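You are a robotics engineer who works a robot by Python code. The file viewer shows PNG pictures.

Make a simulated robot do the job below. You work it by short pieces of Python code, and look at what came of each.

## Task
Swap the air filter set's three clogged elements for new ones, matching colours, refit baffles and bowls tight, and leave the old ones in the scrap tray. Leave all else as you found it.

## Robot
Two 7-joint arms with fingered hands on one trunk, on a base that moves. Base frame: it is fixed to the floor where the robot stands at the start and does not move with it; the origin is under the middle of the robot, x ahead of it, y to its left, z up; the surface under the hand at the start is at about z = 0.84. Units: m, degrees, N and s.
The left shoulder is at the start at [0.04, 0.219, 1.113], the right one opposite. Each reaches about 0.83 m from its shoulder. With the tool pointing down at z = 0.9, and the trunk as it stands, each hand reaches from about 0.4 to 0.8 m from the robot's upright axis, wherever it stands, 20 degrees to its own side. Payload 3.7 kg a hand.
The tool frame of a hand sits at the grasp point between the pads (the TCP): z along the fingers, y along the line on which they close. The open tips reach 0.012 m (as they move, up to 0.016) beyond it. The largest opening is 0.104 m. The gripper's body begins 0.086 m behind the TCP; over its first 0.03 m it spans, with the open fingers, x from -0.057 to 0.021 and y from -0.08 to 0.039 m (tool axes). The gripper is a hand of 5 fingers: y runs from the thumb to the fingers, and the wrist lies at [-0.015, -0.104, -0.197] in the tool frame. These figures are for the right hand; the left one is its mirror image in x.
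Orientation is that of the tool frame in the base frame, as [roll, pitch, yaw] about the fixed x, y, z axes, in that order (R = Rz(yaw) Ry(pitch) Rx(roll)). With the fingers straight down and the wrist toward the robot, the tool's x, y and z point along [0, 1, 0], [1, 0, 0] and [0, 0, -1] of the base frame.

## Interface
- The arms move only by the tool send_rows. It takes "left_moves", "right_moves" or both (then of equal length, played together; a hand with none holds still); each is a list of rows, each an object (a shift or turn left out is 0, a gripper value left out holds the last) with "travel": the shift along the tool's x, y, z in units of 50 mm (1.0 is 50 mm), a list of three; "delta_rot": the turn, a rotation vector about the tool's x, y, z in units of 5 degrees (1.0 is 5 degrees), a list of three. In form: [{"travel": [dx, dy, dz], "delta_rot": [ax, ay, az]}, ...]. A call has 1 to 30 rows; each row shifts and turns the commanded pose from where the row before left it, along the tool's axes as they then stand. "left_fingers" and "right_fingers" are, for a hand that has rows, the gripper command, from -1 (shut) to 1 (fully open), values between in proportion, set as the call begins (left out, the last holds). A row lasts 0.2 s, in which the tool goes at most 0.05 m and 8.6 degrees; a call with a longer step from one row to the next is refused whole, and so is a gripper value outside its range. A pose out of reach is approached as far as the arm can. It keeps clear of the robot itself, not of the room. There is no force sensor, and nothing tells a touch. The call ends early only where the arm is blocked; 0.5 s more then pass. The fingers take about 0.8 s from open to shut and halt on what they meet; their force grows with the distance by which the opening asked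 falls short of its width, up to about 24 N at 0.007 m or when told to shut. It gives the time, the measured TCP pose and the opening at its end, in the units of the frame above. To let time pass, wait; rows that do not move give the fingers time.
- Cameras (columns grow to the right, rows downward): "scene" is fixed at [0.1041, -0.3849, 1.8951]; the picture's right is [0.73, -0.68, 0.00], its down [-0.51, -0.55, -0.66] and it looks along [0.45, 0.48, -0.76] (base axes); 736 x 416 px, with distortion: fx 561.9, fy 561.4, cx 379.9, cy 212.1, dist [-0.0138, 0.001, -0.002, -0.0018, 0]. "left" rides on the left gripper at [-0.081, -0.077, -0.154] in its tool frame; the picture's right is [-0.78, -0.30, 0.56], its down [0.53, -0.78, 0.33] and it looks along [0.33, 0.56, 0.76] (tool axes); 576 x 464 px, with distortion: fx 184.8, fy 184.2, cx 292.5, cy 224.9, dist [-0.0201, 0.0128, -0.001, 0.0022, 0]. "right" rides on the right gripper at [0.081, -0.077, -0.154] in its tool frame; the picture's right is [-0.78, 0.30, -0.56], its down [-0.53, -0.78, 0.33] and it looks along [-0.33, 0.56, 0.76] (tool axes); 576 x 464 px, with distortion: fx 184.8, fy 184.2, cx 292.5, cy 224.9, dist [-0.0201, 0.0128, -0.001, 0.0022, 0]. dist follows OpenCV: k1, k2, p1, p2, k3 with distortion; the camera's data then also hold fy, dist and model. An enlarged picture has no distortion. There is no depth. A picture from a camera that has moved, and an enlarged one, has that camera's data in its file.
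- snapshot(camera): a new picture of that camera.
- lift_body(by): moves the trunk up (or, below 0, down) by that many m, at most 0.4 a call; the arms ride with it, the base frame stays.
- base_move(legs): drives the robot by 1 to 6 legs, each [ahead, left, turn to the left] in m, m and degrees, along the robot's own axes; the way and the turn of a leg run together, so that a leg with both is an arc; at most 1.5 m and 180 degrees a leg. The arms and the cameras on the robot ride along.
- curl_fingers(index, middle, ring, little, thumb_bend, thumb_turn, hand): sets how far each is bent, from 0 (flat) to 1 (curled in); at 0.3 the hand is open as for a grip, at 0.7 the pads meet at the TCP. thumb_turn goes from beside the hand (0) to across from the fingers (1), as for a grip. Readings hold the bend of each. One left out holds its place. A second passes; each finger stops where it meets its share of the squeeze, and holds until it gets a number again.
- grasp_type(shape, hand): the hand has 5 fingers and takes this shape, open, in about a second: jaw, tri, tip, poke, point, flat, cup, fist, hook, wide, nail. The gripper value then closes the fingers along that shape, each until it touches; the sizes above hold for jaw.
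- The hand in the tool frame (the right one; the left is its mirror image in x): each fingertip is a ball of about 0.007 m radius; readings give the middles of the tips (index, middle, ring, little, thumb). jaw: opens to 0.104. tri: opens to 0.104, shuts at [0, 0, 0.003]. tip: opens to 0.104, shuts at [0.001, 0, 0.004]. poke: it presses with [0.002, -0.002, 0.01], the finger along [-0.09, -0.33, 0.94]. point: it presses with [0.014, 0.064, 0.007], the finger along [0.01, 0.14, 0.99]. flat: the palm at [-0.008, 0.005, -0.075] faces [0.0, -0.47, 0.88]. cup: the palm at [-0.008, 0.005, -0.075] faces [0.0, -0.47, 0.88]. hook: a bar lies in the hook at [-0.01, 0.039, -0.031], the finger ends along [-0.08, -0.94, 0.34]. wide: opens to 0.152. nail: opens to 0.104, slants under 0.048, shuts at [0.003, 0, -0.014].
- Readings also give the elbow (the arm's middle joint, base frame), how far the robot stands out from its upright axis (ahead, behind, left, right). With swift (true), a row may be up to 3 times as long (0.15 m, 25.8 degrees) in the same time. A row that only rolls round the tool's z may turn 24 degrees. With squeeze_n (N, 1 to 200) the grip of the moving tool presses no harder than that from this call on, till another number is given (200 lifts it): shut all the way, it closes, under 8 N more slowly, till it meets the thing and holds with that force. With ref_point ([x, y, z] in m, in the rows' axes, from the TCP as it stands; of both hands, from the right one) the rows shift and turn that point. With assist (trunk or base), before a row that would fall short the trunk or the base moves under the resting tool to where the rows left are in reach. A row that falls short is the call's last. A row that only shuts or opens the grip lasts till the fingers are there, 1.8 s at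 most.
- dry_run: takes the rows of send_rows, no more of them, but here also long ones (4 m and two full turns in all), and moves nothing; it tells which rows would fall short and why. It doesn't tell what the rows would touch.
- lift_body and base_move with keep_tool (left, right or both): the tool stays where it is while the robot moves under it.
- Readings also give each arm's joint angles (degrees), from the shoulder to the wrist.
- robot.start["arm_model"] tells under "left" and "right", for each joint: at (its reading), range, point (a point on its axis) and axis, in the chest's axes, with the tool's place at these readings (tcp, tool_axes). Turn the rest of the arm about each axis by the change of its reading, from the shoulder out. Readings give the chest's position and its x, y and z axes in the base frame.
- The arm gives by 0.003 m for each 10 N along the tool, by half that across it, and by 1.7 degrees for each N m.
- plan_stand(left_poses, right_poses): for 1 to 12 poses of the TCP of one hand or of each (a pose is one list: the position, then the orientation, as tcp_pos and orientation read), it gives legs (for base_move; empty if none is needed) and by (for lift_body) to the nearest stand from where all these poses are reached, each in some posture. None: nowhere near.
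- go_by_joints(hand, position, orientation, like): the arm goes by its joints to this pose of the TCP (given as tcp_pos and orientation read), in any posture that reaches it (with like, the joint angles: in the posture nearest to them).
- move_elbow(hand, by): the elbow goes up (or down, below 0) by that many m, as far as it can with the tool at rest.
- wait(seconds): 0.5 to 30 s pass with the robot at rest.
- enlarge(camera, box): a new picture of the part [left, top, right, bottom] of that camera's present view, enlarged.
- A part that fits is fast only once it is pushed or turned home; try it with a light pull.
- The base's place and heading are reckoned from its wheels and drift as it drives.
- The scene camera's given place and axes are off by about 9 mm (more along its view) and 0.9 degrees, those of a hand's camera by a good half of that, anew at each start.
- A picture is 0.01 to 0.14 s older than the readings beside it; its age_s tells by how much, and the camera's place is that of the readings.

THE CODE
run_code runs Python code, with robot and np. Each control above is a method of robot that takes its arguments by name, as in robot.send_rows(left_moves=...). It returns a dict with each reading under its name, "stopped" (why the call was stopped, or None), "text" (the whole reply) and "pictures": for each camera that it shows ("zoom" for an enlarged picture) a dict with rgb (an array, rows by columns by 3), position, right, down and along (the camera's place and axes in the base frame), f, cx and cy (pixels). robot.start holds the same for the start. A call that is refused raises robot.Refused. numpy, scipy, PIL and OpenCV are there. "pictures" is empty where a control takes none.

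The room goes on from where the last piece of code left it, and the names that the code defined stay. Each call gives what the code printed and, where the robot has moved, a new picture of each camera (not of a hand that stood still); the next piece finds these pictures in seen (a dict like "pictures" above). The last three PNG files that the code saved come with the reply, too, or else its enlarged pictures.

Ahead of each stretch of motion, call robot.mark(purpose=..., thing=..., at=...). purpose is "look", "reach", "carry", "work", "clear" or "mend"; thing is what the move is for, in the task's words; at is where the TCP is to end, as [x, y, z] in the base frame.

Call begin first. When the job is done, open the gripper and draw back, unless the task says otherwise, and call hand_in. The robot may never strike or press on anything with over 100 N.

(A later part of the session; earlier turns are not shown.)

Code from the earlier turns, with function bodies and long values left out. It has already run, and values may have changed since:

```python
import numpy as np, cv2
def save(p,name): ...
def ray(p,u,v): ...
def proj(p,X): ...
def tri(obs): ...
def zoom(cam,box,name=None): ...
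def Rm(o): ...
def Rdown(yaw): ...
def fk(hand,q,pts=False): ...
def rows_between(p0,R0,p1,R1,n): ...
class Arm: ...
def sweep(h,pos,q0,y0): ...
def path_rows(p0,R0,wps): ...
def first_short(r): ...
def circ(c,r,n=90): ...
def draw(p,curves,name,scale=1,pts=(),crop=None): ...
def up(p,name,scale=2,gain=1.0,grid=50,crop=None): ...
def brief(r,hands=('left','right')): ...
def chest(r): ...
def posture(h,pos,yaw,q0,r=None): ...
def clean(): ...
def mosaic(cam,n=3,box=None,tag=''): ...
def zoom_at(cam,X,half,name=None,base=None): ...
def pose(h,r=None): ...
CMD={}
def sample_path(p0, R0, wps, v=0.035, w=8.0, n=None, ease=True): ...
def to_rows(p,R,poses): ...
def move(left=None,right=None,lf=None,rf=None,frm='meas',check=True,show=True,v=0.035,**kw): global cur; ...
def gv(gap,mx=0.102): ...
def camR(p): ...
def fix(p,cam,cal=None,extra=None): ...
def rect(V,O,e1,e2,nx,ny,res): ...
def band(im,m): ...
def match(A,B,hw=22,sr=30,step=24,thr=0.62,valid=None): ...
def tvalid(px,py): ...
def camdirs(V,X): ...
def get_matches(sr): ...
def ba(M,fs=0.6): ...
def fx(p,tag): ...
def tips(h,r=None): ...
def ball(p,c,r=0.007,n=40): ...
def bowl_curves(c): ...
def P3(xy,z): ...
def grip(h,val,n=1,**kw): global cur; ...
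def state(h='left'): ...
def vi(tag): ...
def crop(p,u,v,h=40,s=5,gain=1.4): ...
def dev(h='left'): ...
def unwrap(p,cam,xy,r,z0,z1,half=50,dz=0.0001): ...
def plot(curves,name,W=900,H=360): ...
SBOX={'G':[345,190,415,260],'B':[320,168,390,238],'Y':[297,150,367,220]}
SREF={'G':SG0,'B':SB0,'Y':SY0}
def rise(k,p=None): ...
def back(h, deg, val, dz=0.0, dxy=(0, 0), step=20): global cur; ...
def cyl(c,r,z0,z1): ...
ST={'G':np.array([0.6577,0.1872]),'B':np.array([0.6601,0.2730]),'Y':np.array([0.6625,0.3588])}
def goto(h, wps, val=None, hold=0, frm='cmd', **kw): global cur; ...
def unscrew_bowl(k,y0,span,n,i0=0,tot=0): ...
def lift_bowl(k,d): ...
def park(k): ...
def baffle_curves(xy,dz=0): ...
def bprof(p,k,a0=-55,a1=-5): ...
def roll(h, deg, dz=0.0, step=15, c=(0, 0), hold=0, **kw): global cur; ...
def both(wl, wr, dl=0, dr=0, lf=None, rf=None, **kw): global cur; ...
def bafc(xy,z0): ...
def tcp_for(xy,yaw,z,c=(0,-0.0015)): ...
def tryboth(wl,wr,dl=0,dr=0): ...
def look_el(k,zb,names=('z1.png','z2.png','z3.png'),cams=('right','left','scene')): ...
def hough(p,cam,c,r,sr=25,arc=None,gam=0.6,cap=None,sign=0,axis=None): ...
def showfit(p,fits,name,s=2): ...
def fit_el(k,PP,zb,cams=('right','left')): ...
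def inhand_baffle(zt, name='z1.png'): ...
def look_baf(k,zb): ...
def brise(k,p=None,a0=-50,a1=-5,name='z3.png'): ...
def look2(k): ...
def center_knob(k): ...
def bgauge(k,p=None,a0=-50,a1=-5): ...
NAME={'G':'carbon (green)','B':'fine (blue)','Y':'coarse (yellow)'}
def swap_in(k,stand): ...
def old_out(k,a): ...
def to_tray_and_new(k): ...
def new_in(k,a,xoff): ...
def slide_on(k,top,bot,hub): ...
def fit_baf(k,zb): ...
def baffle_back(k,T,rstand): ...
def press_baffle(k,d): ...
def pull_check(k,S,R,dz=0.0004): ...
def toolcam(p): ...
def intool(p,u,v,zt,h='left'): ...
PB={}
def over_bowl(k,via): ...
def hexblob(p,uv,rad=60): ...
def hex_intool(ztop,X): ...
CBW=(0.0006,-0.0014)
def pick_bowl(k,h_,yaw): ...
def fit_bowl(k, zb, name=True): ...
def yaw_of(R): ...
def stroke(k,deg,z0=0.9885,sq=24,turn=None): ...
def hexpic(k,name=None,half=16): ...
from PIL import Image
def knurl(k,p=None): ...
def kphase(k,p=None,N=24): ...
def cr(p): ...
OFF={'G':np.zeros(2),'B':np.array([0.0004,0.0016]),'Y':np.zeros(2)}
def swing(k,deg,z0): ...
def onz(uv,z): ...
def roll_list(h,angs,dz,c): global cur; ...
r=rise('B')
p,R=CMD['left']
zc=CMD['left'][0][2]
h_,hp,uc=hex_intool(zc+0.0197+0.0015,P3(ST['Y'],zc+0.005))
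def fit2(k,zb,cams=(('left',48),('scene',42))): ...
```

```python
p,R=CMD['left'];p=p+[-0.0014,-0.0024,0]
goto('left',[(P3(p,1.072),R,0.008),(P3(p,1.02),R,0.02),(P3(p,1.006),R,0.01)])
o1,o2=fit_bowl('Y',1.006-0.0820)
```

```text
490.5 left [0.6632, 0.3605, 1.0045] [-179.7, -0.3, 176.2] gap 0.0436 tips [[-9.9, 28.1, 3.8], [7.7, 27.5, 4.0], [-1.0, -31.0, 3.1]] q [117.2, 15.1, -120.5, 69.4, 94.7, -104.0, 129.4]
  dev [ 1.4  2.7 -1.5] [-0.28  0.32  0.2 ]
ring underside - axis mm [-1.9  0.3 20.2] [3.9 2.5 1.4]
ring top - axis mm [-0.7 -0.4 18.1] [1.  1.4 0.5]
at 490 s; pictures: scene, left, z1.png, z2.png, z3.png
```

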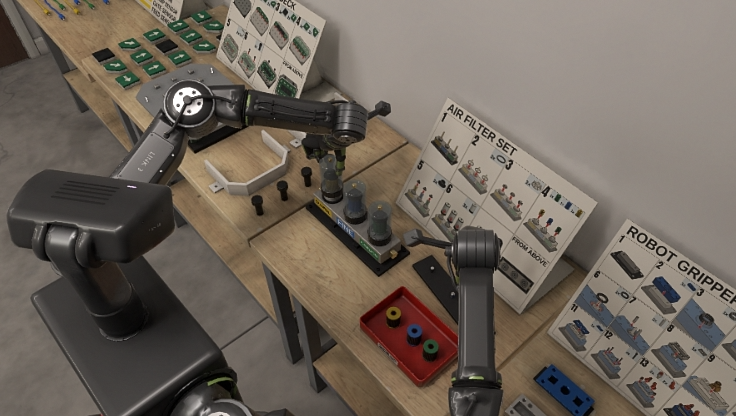

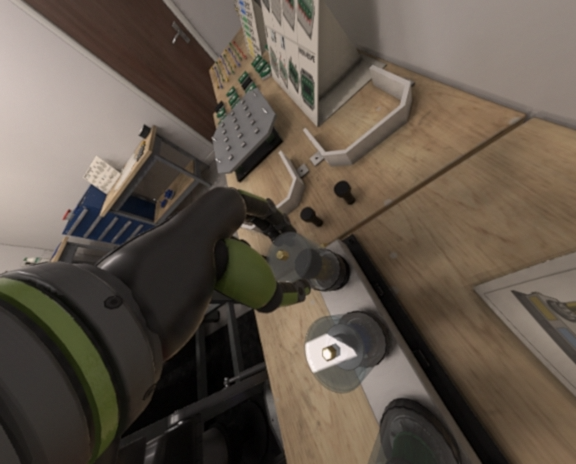

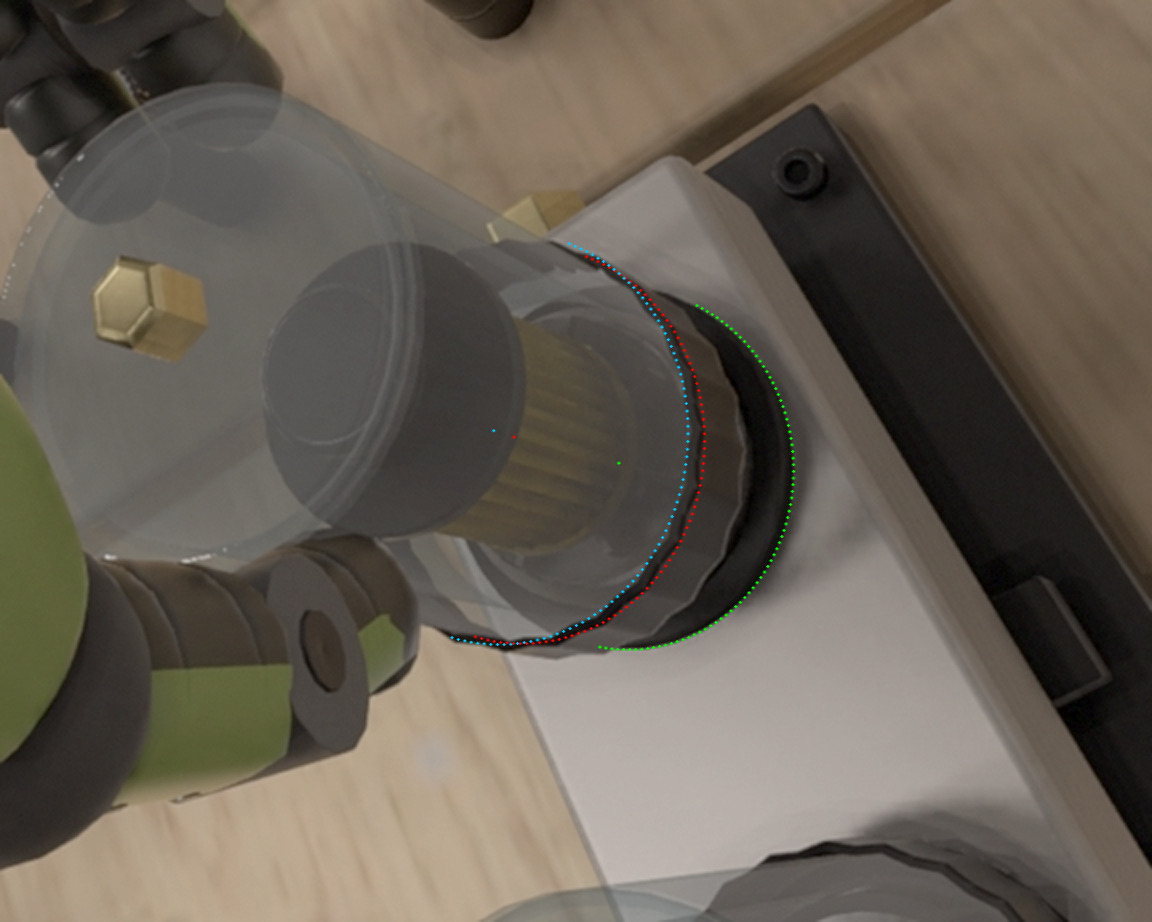

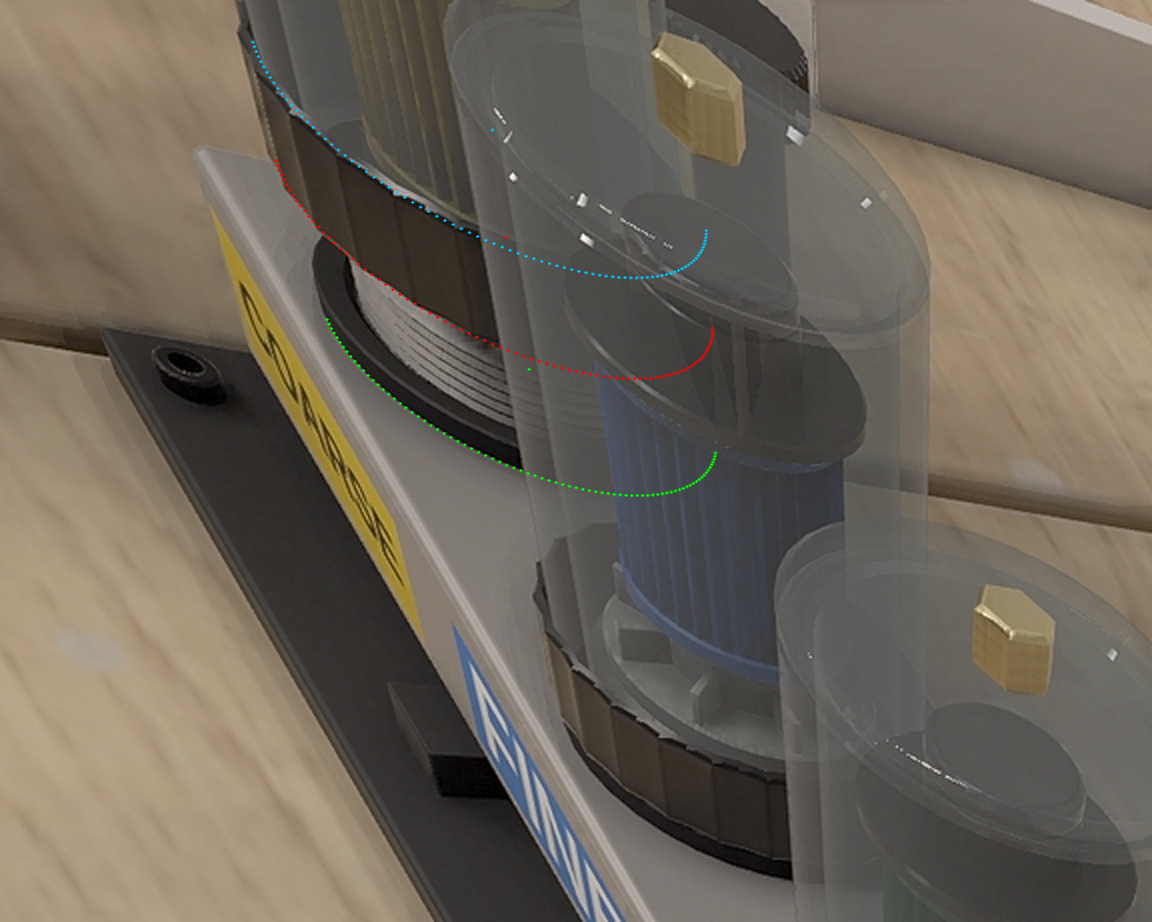

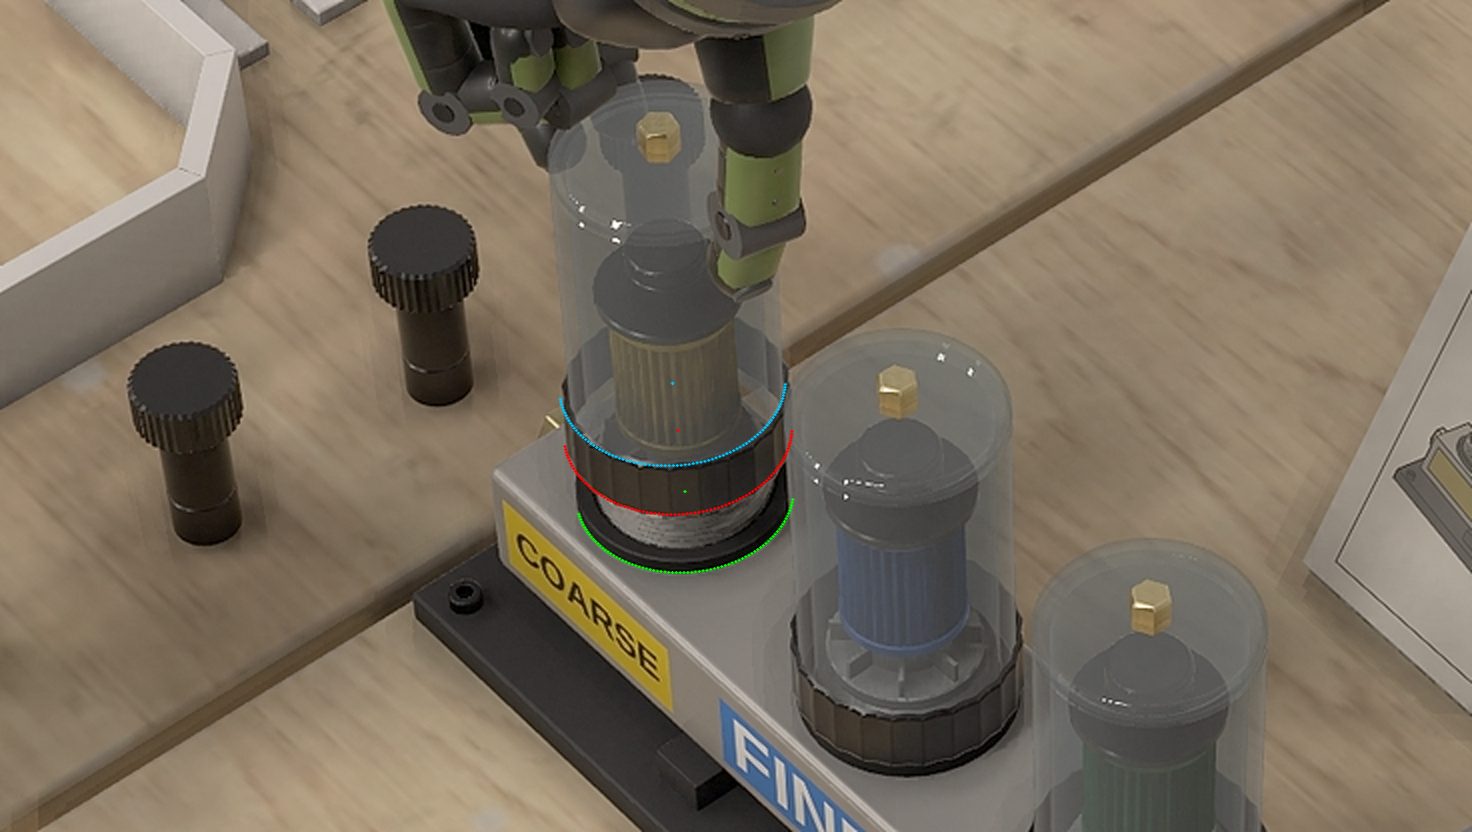

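```python
p,R=CMD['left']
goto('left',[(P3(p,0.9922),R,0.005)])
r=rise('Y');print('seated',r[:2])
```

```text
491.4 left [0.6626, 0.3615, 0.9916] [180.0, -0.1, 176.2] gap 0.0431 tips [[-9.9, 28.1, 3.8], [9.8, 27.7, 3.6], [-1.0, -31.0, 3.1]] q [116.1, 15.4, -120.6, 70.3, 93.9, -103.2, 130.6]
  dev [ 0.8  3.7 -0.6] [0.01 0.1  0.2 ]
seated (np.float64(5.8), np.float64(0.89))
at 491 s; pictures: scene, left, 1141_zoom.png
```

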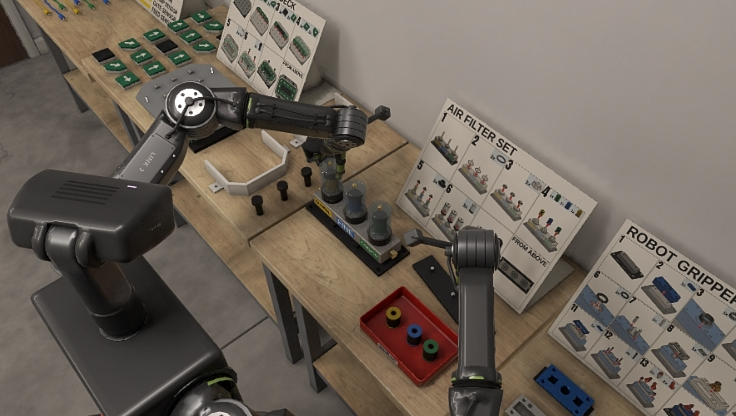

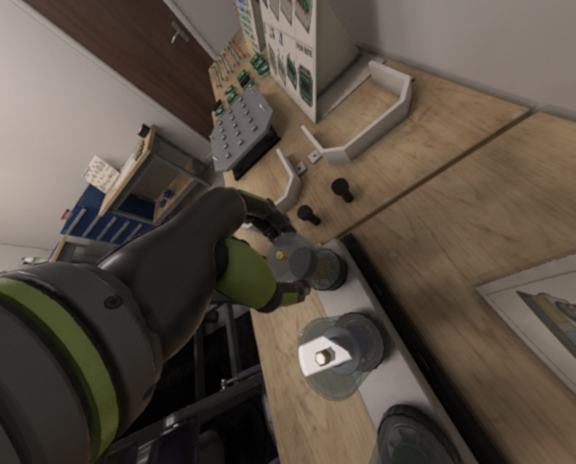

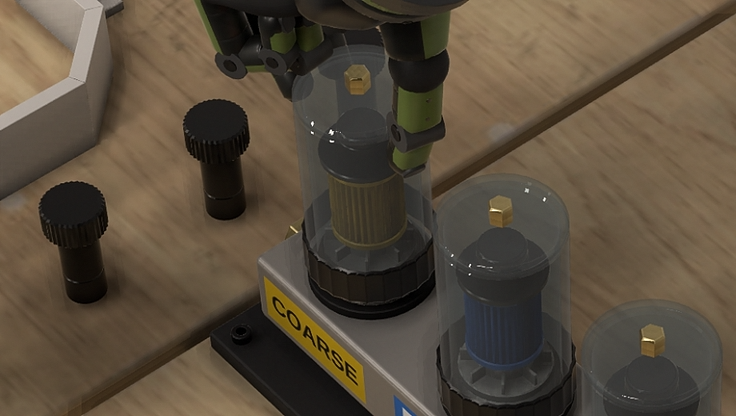

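```python
p,R=CMD['left'];c0=(-0.0002,-0.0016)
OFF['Y']=(p+R@np.array([*c0,0]))[:2]-np.array(ST['Y']);print(OFF['Y'])
robot.mark(purpose='work',thing=NAME['Y']+" station's bowl",at=[float(p[0]),float(p[1]),0.986])
roll('left',-186,dz=-0.001,step=17,c=c0)
state();print(dev())
r=rise('Y');print('rise',r[:2])
if abs(r[0]-4.9)<0.45:
    for i in range(4):
        prev=r[0]
        r=stroke('Y',186,z0=CMD['left'][0][2])
        if abs((prev-r[0])-1.03)>0.4: print('unexpected');break
state()
```

```text
[-0.0006 -0.0027]
494.4 left [0.6624, 0.3582, 0.9914] [179.5, 0.1, -9.9] gap 0.0428 tips [[-9.6, 27.3, 3.8], [10.3, 27.7, 4.4], [1.1, -30.9, 3.2]] q [98.1, 32.7, -89.7, 51.9, 129.2, -90.2, -78.0]
(array([0.6, 3.7, 0.2]), array([-0.48,  0.18,  0.1 ]))
rise (np.float64(4.9), np.float64(0.95))
502.5 gap 0.0408 0.0385 rise (np.float64(3.9), np.float64(0.92)) dev [ 3.2  3.2 -0.5] [-0.58 -0.41  0.5 ] [0.6611 0.3549 0.9902]
510.3 gap 0.0408 0.0392 rise (np.float64(2.9), np.float64(0.9)) dev [ 2.9  4.6 -1.4] [-0.74 -0.18  0.3 ] [0.6611 0.3549 0.9891]
518.5 gap 0.0409 0.0391 rise (np.float64(2.1), np.float64(0.86)) dev [ 3.   4.5 -1.9] [-0.39  0.07  0.7 ] [0.6611 0.3549 0.9881]
526.4 gap 0.0407 0.0386 rise (np.float64(0.7), np.float64(0.96)) dev [ 1.1  4.2 -2.1] [-0.18  0.13  0.5 ] [0.6611 0.3549 0.9871]
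526.4 left [0.6622, 0.3591, 0.985] [179.8, 0.1, -9.5] gap 0.0386 tips [[-8.7, 27.0, 3.3], [8.2, 28.6, 3.2], [-0.9, -31.3, 2.9]] q [98.7, 32.8, -92.5, 52.2, 130.8, -88.7, -78.7]
at 526 s; pictures: scene, left, 1157_zoom.png, 1163_zoom.png, 1169_zoom.png
```

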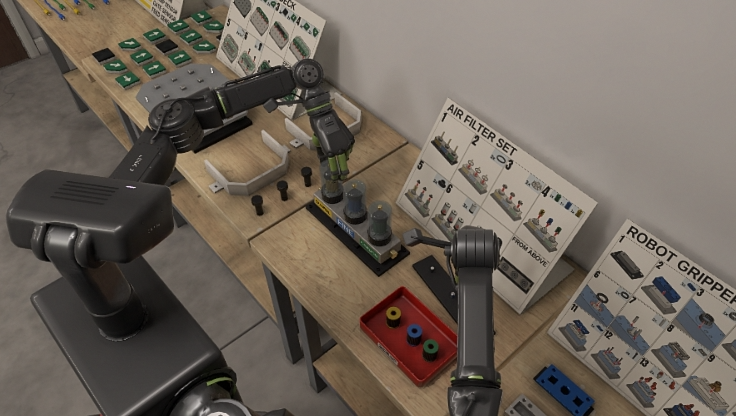

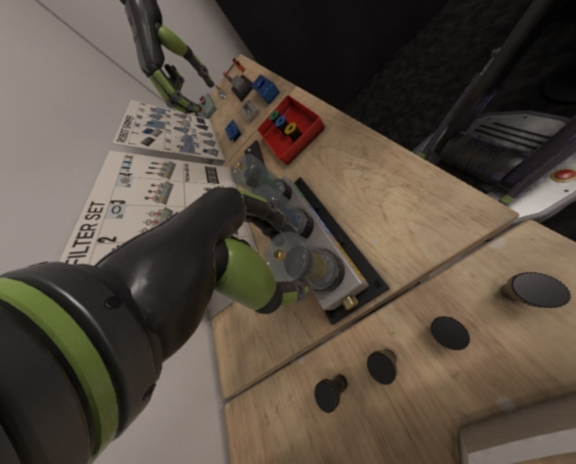

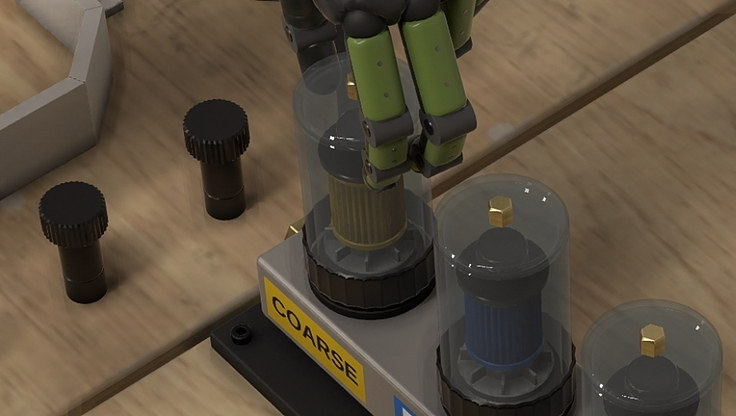

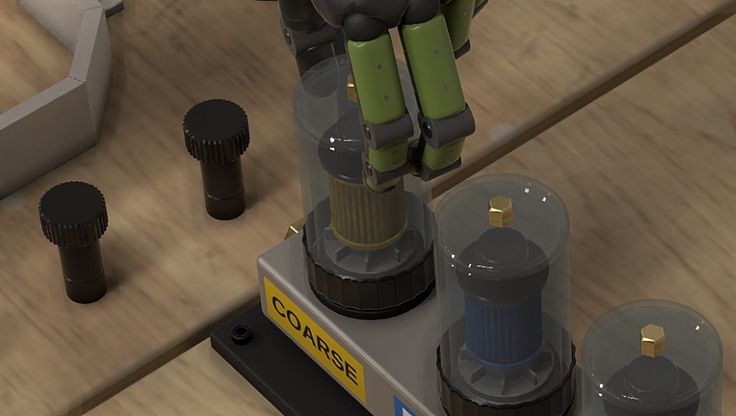

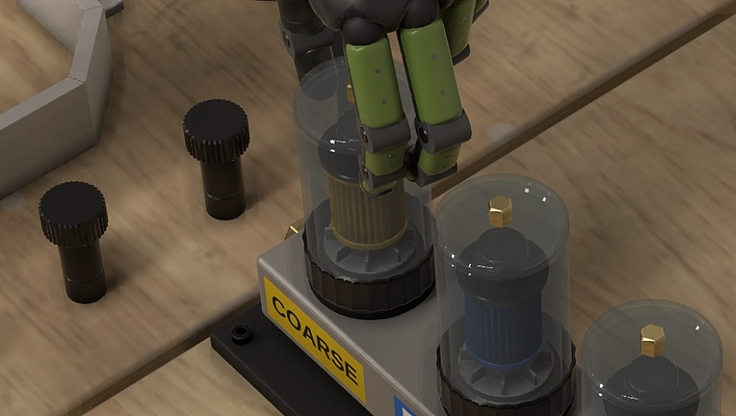

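```python
OFF['Y']=np.array([-0.0012,-0.0033])
swing('Y',198,0.9875)
grip('left',-1,n=1,squeeze_n=24);state()
roll_list('left',[8]+[17]*8+[13,10,8,7],-0.0008,CBW)
state();print(dev());r=rise('Y');print(r[:2]);pa=r[2]
print(kphase('Y',pa,26),kphase('Y',SREF['Y'],26))
def cr2(p): return np.array(Image.fromarray(p['rgb'][45:330,285:450]).resize((165*3,285*3),Image.LANCZOS))
Image.fromarray(np.hstack([cr2(SREF['Y']),cr2(pa)])).save('z2.png')
```

```text
531.7 left [0.6636, 0.3585, 0.9858] [-179.9, 0.0, -171.7] gap 0.0406 tips [[-8.3, 28.8, 3.9], [8.8, 27.6, 3.8], [-0.3, -30.3, 3.6]] q [114.6, 11.2, -123.8, 62.2, 100.3, -105.9, 137.3]
534.8 left [0.667, 0.3602, 0.9842] [179.7, -0.3, 7.1] gap 0.0391 tips [[-7.4, 29.0, 3.8], [10.6, 25.4, 3.5], [-7.9, -29.5, 3.0]] q [100.8, 39.5, -95.2, 64.3, 128.5, -75.1, -61.4]
(array([ 6.2,  6.2, -2.5]), array([-0.26, -0.33,  1.1 ]))
(np.float64(-0.1), np.float64(1.0))
(1.55, 4.88) (-0.29, 5.54)
at 535 s; pictures: scene, left, z2.png
```

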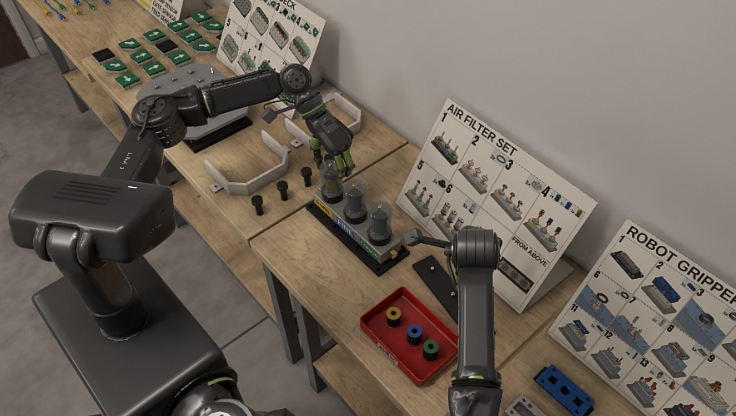

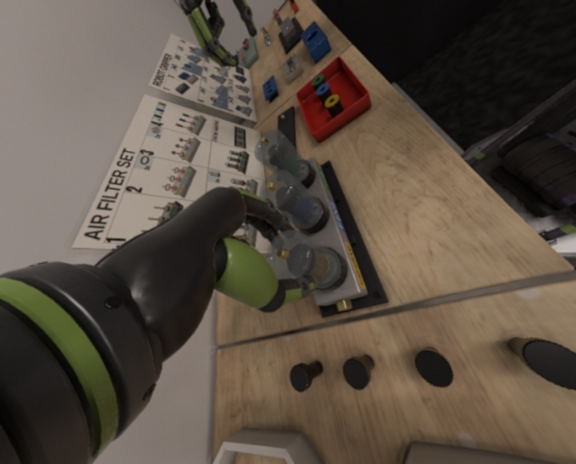

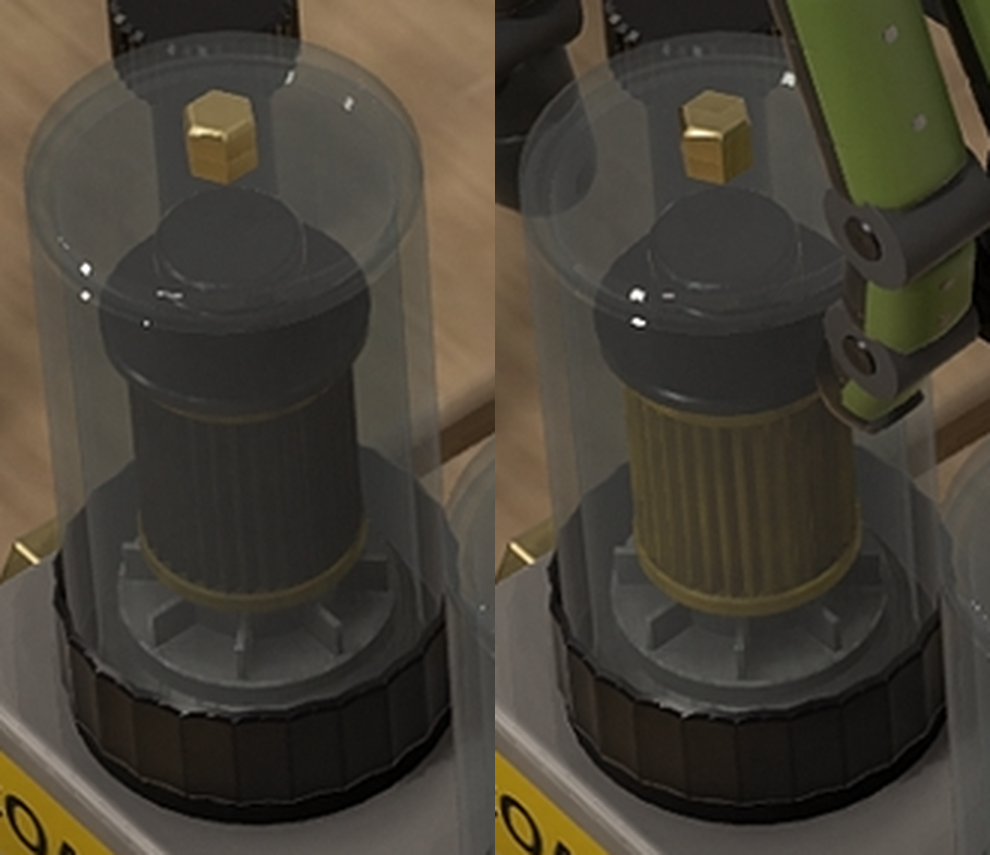

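```python
roll_list('left',[7,7],0,CBW)
state();print(dev());r=rise('Y');print(r[:2]);pb=r[2]
print(kphase('Y',pa,26),kphase('Y',pb,26),kphase('Y',SREF['Y'],26))
Image.fromarray(np.hstack([cr2(SREF['Y']),cr2(pa),cr2(pb)])).save('z2.png')
```

```text
535.7 left [0.6625, 0.3593, 0.985] [179.6, -0.3, -6.5] gap 0.0382 tips [[-7.0, 26.9, 4.0], [10.6, 25.5, 4.0], [-7.9, -28.8, 3.3]] q [98.7, 34.4, -92.1, 54.7, 130.4, -86.1, -75.6]
(array([ 2. ,  5.1, -1.7]), array([-0.43, -0.25,  1.5 ]))
(np.float64(-0.1), np.float64(1.0))
(1.55, 4.88) (1.02, 5.23) (-0.29, 5.54)
at 536 s; pictures: scene, left, z2.png
```

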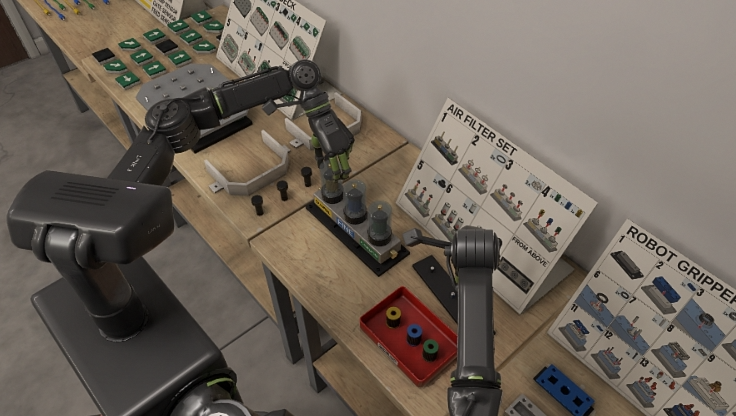

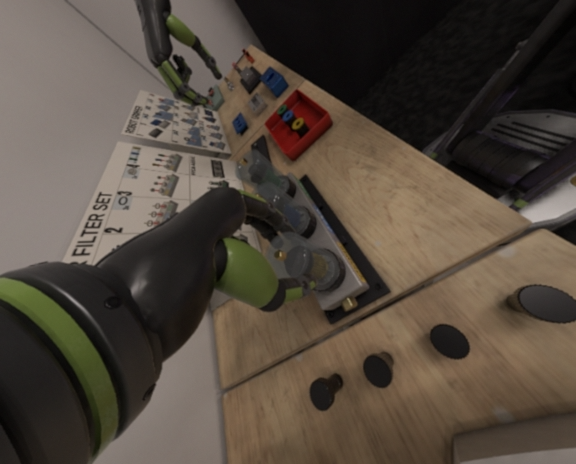

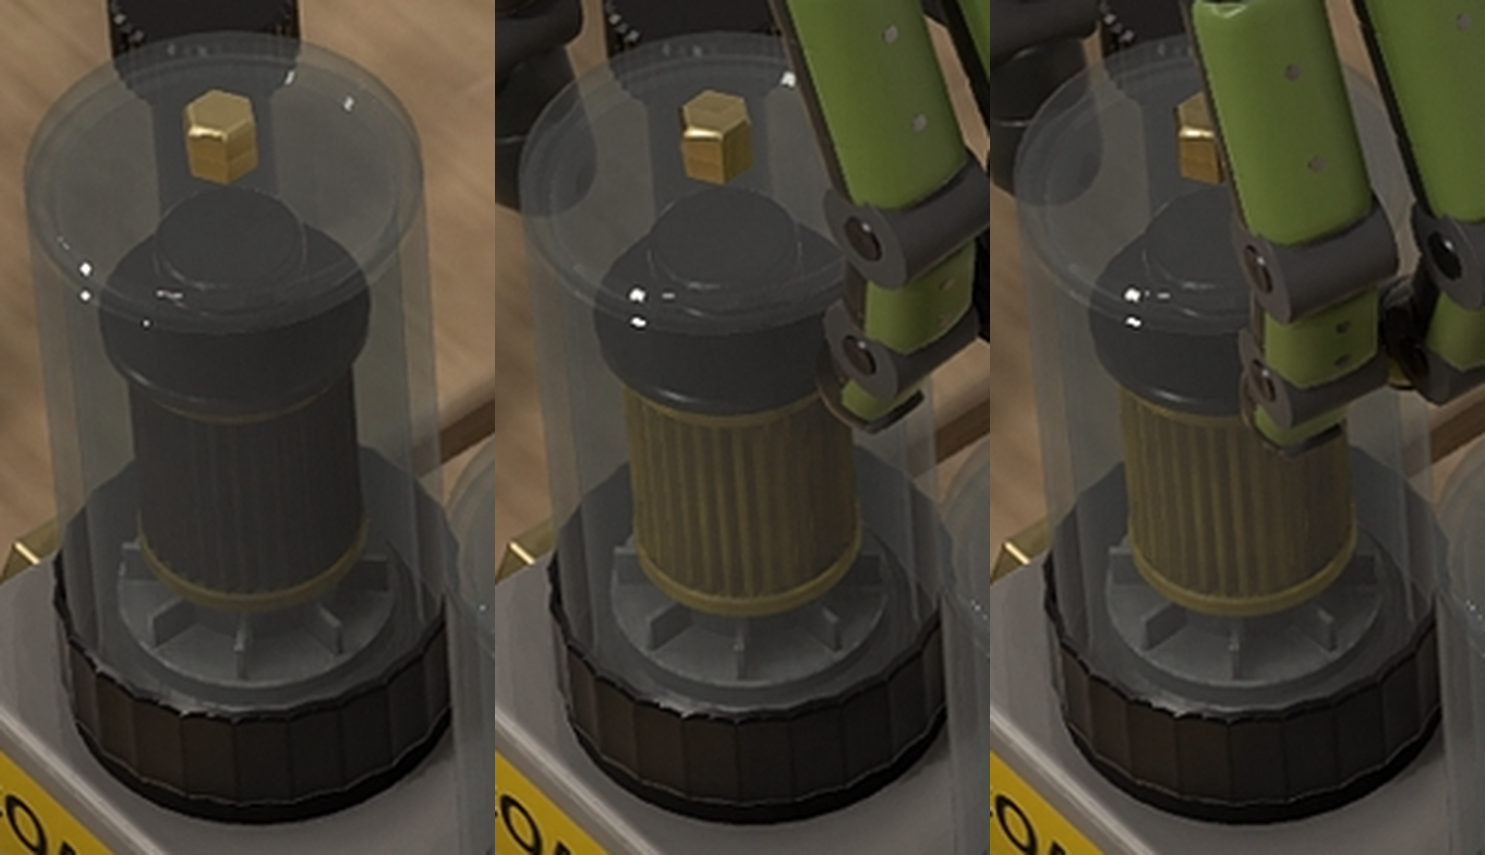

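```python
p,R=CMD['left']
goto('left',[(p+[0,0,0.003],R,0.003)])
r=rise('Y');print('pull',r[:2],kphase('Y',r[2],26))
assert abs(r[0])<0.3
```

```text
536.4 left [0.6627, 0.3595, 0.9854] [179.9, 0.1, -6.5] gap 0.038 tips [[-8.6, 27.7, 4.4], [10.6, 25.5, 4.0], [-7.9, -28.8, 3.3]] q [98.8, 33.9, -92.2, 54.1, 130.2, -86.7, -75.4]
  dev [ 2.2  5.3 -4.3] [-0.09  0.11  1.5 ]
pull (np.float64(-0.1), np.float64(1.0)) (0.85, 4.99)
at 536 s; pictures: scene, 1184_zoom.png
```

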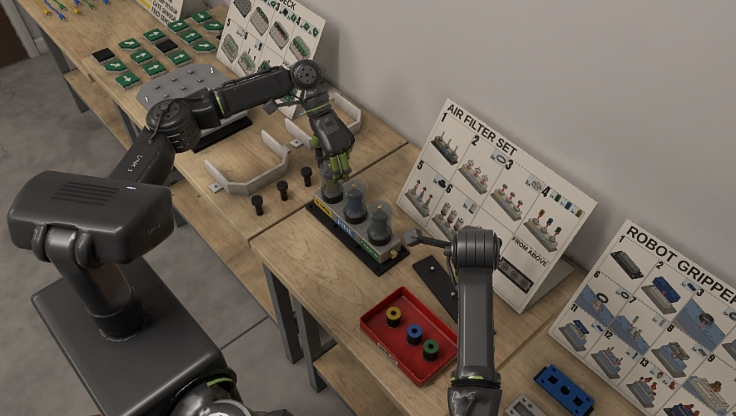

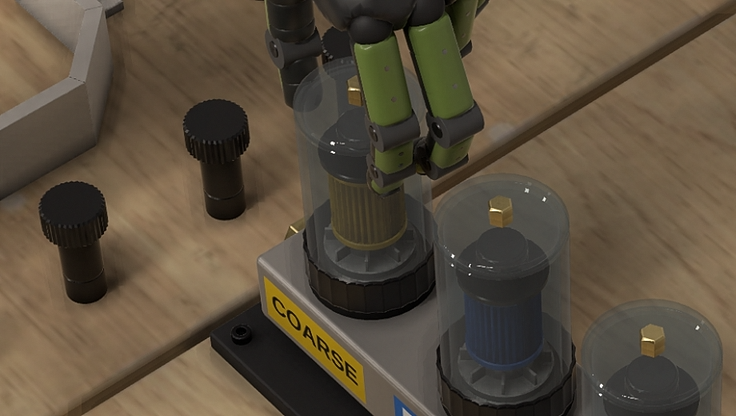

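```python
p,R=CMD['left']
robot.mark(purpose='clear',thing=NAME['Y']+" station's bowl",at=[0.55,0.38,1.10])
goto('left',[(P3(p,1.04),Rdown(8),0.025)],val=gv(0.064),hold=2)
both([(np.array([0.62,0.365,1.08]),Rdown(35)),(np.array([0.55,0.38,1.10]),Rdown(75))],[(np.array([0.55,-0.16,1.10]),Rdown(105))],lf=1,rf=1)
for k in 'YBG':
    r=rise(k);print(k,r[:2],kphase(k,r[2],26),kphase(k,SREF[k],26))
zoom('scene',[250,140,450,290],'z1.png');zoom('scene',[340,240,500,400],'z2.png');
```

```text
539.3 left [0.6648, 0.3558, 1.0371] [179.9, 0.1, 8.2] gap 0.0668 tips [[-9.1, 40.1, 4.2], [8.6, 39.4, 4.1], [-0.6, -41.5, 2.7]] q [106.0, 38.0, -95.0, 61.9, 130.1, -79.5, -58.0]
  dev [ 4.3  1.6 -2.9] [-0.11  0.08  0.2 ]
541.8 left [0.5513, 0.3818, 1.098] [179.8, 0.1, 75.3] gap 0.0964 tips [[-9.4, 58.9, 1.3], [9.5, 58.5, 3.8], [-0.3, -58.7, 1.6]] q [137.3, 58.7, -110.8, 114.2, 95.7, -69.8, 41.0]
  dev [ 1.3  1.8 -2. ] [-0.15 -0.17  0.3 ]
541.8 right [0.5502, -0.1611, 1.0992] [-179.9, 0.2, 105.0] gap 0.0975 tips [[8.8, 58.8, 3.2], [-7.7, 58.6, 3.7], [0.3, -59.7, 0.9]] q [112.0, 72.4, -79.4, 107.7, -87.9, 83.3, -157.7]
  dev [ 0.2 -1.1 -0.8] [-0.22  0.04 -0.  ]
Y (np.float64(0.0), np.float64(0.99)) (1.97, 4.63) (-0.29, 5.54)
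B (np.float64(0.0), np.float64(0.99)) (-0.14, 5.11) (1.9, 5.24)
G (np.float64(0.0), np.float64(0.98)) (2.72, 4.61) (4.39, 4.38)
at 544 s; pictures: scene, right, left, z1.png, z2.png
```

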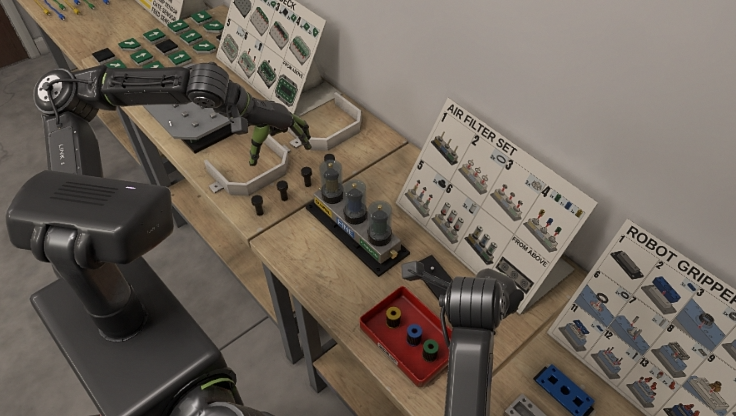

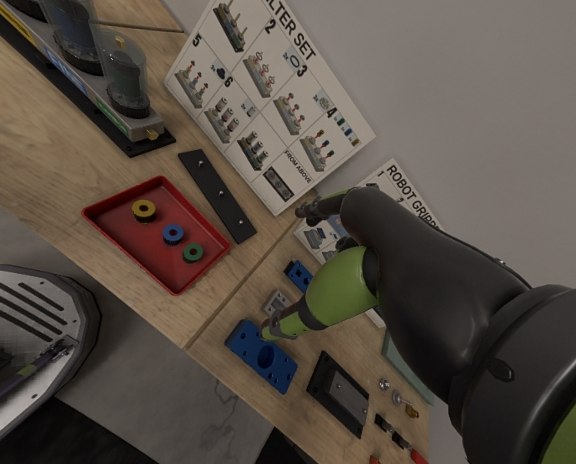

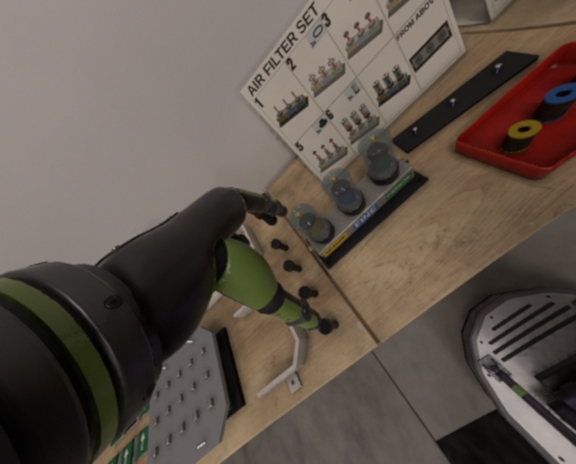

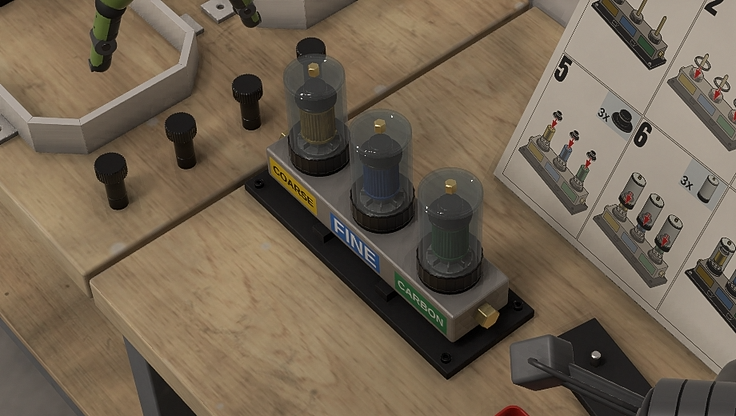

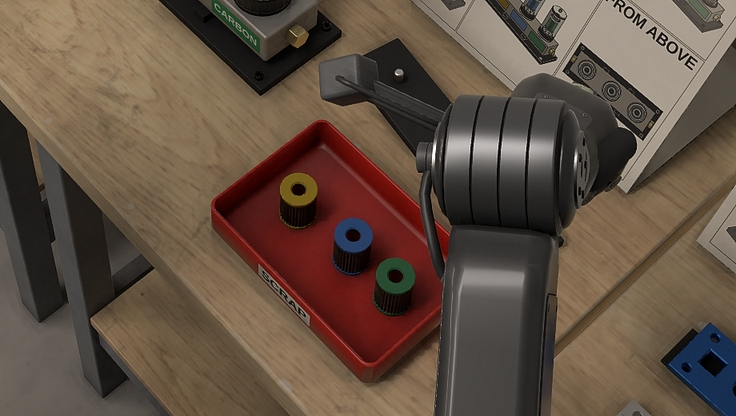

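```python
a=robot.start['pictures']['scene']['rgb'];b=seen['scene']['rgb']
import cv2
d=np.abs(cv2.GaussianBlur(a.astype(float),(0,0),1)/a.mean()-cv2.GaussianBlur(b.astype(float),(0,0),1)/b.mean()).max(2)
D=np.repeat(np.clip(d*400,0,255).astype(np.uint8)[...,None],3,2)
Image.fromarray(np.vstack([np.hstack([a,b]),np.hstack([D,((a.astype(int)+b)//2).astype(np.uint8)])])).save('z1.png')
rows=[]
for k,f in (('Y',cr2),('B',cr),('G',cr)):
    pk=zoom('scene',SBOX[k]);rows.append(np.hstack([f(SREF[k])[:825],f(pk)[:825]]))
Image.fromarray(np.hstack(rows)).resize((1980,550),Image.LANCZOS).save('z2.png')
```

```text
at 546 s; pictures: z1.png, z2.png
```

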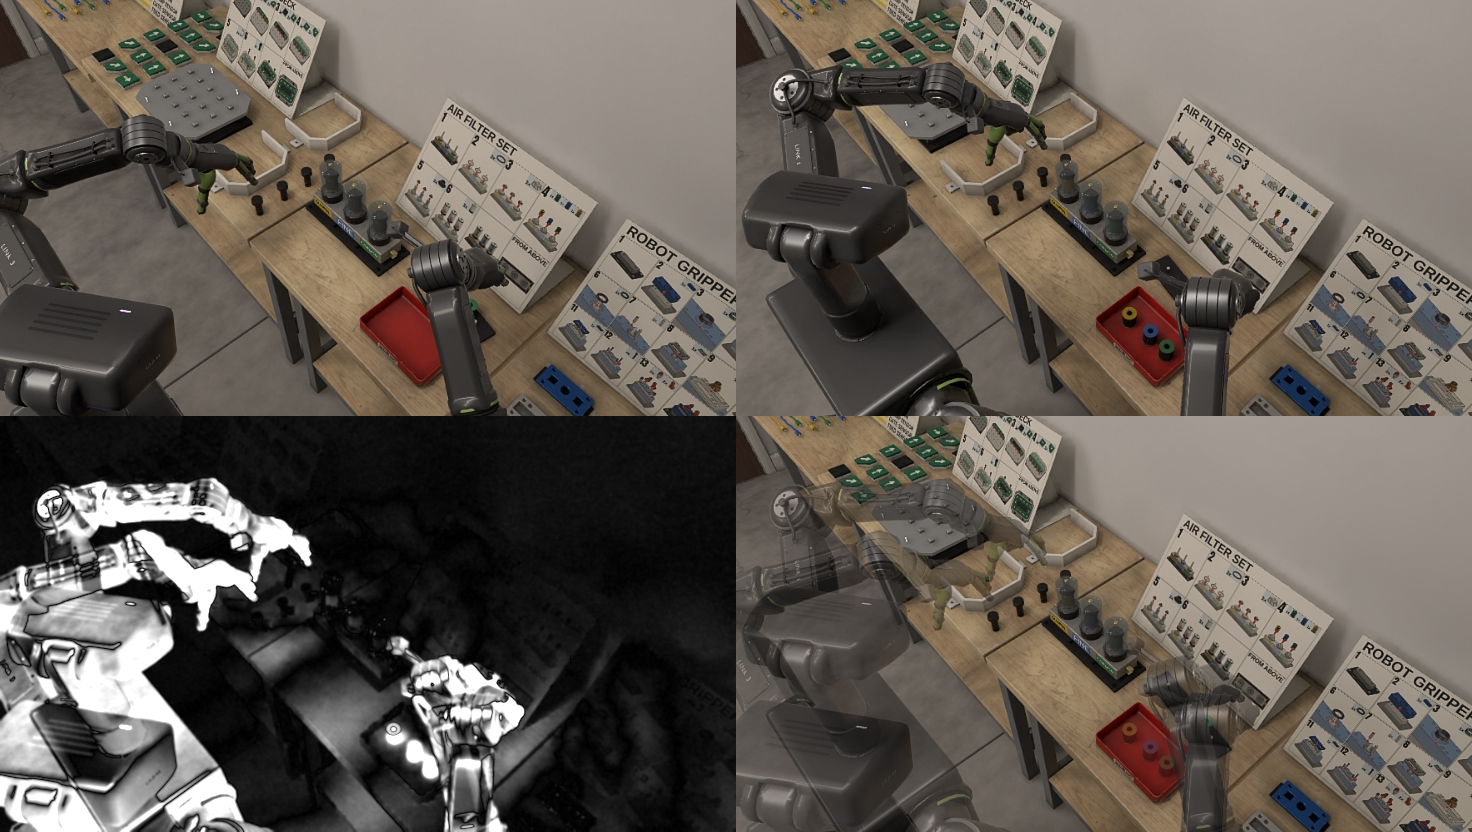

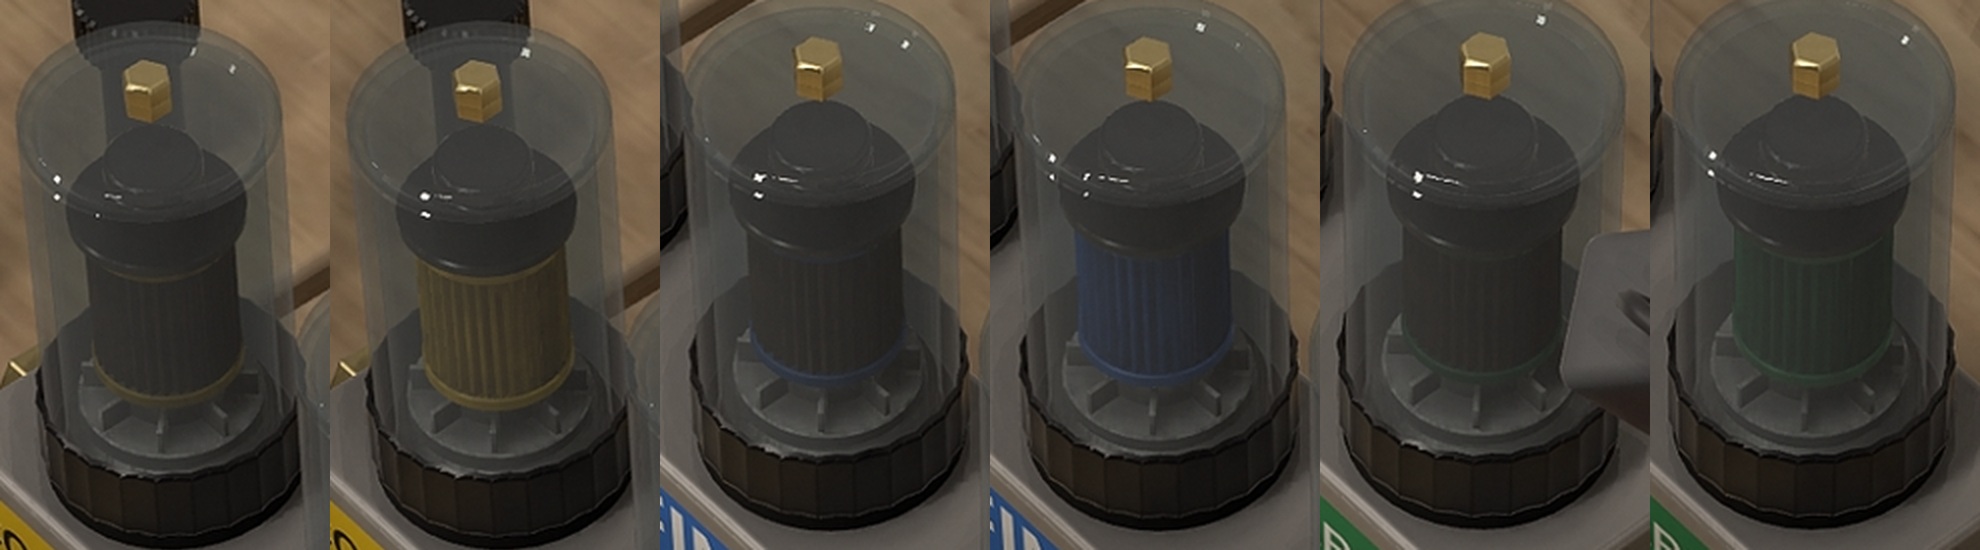

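Request:
hand_in()

```text
Handed in.
```

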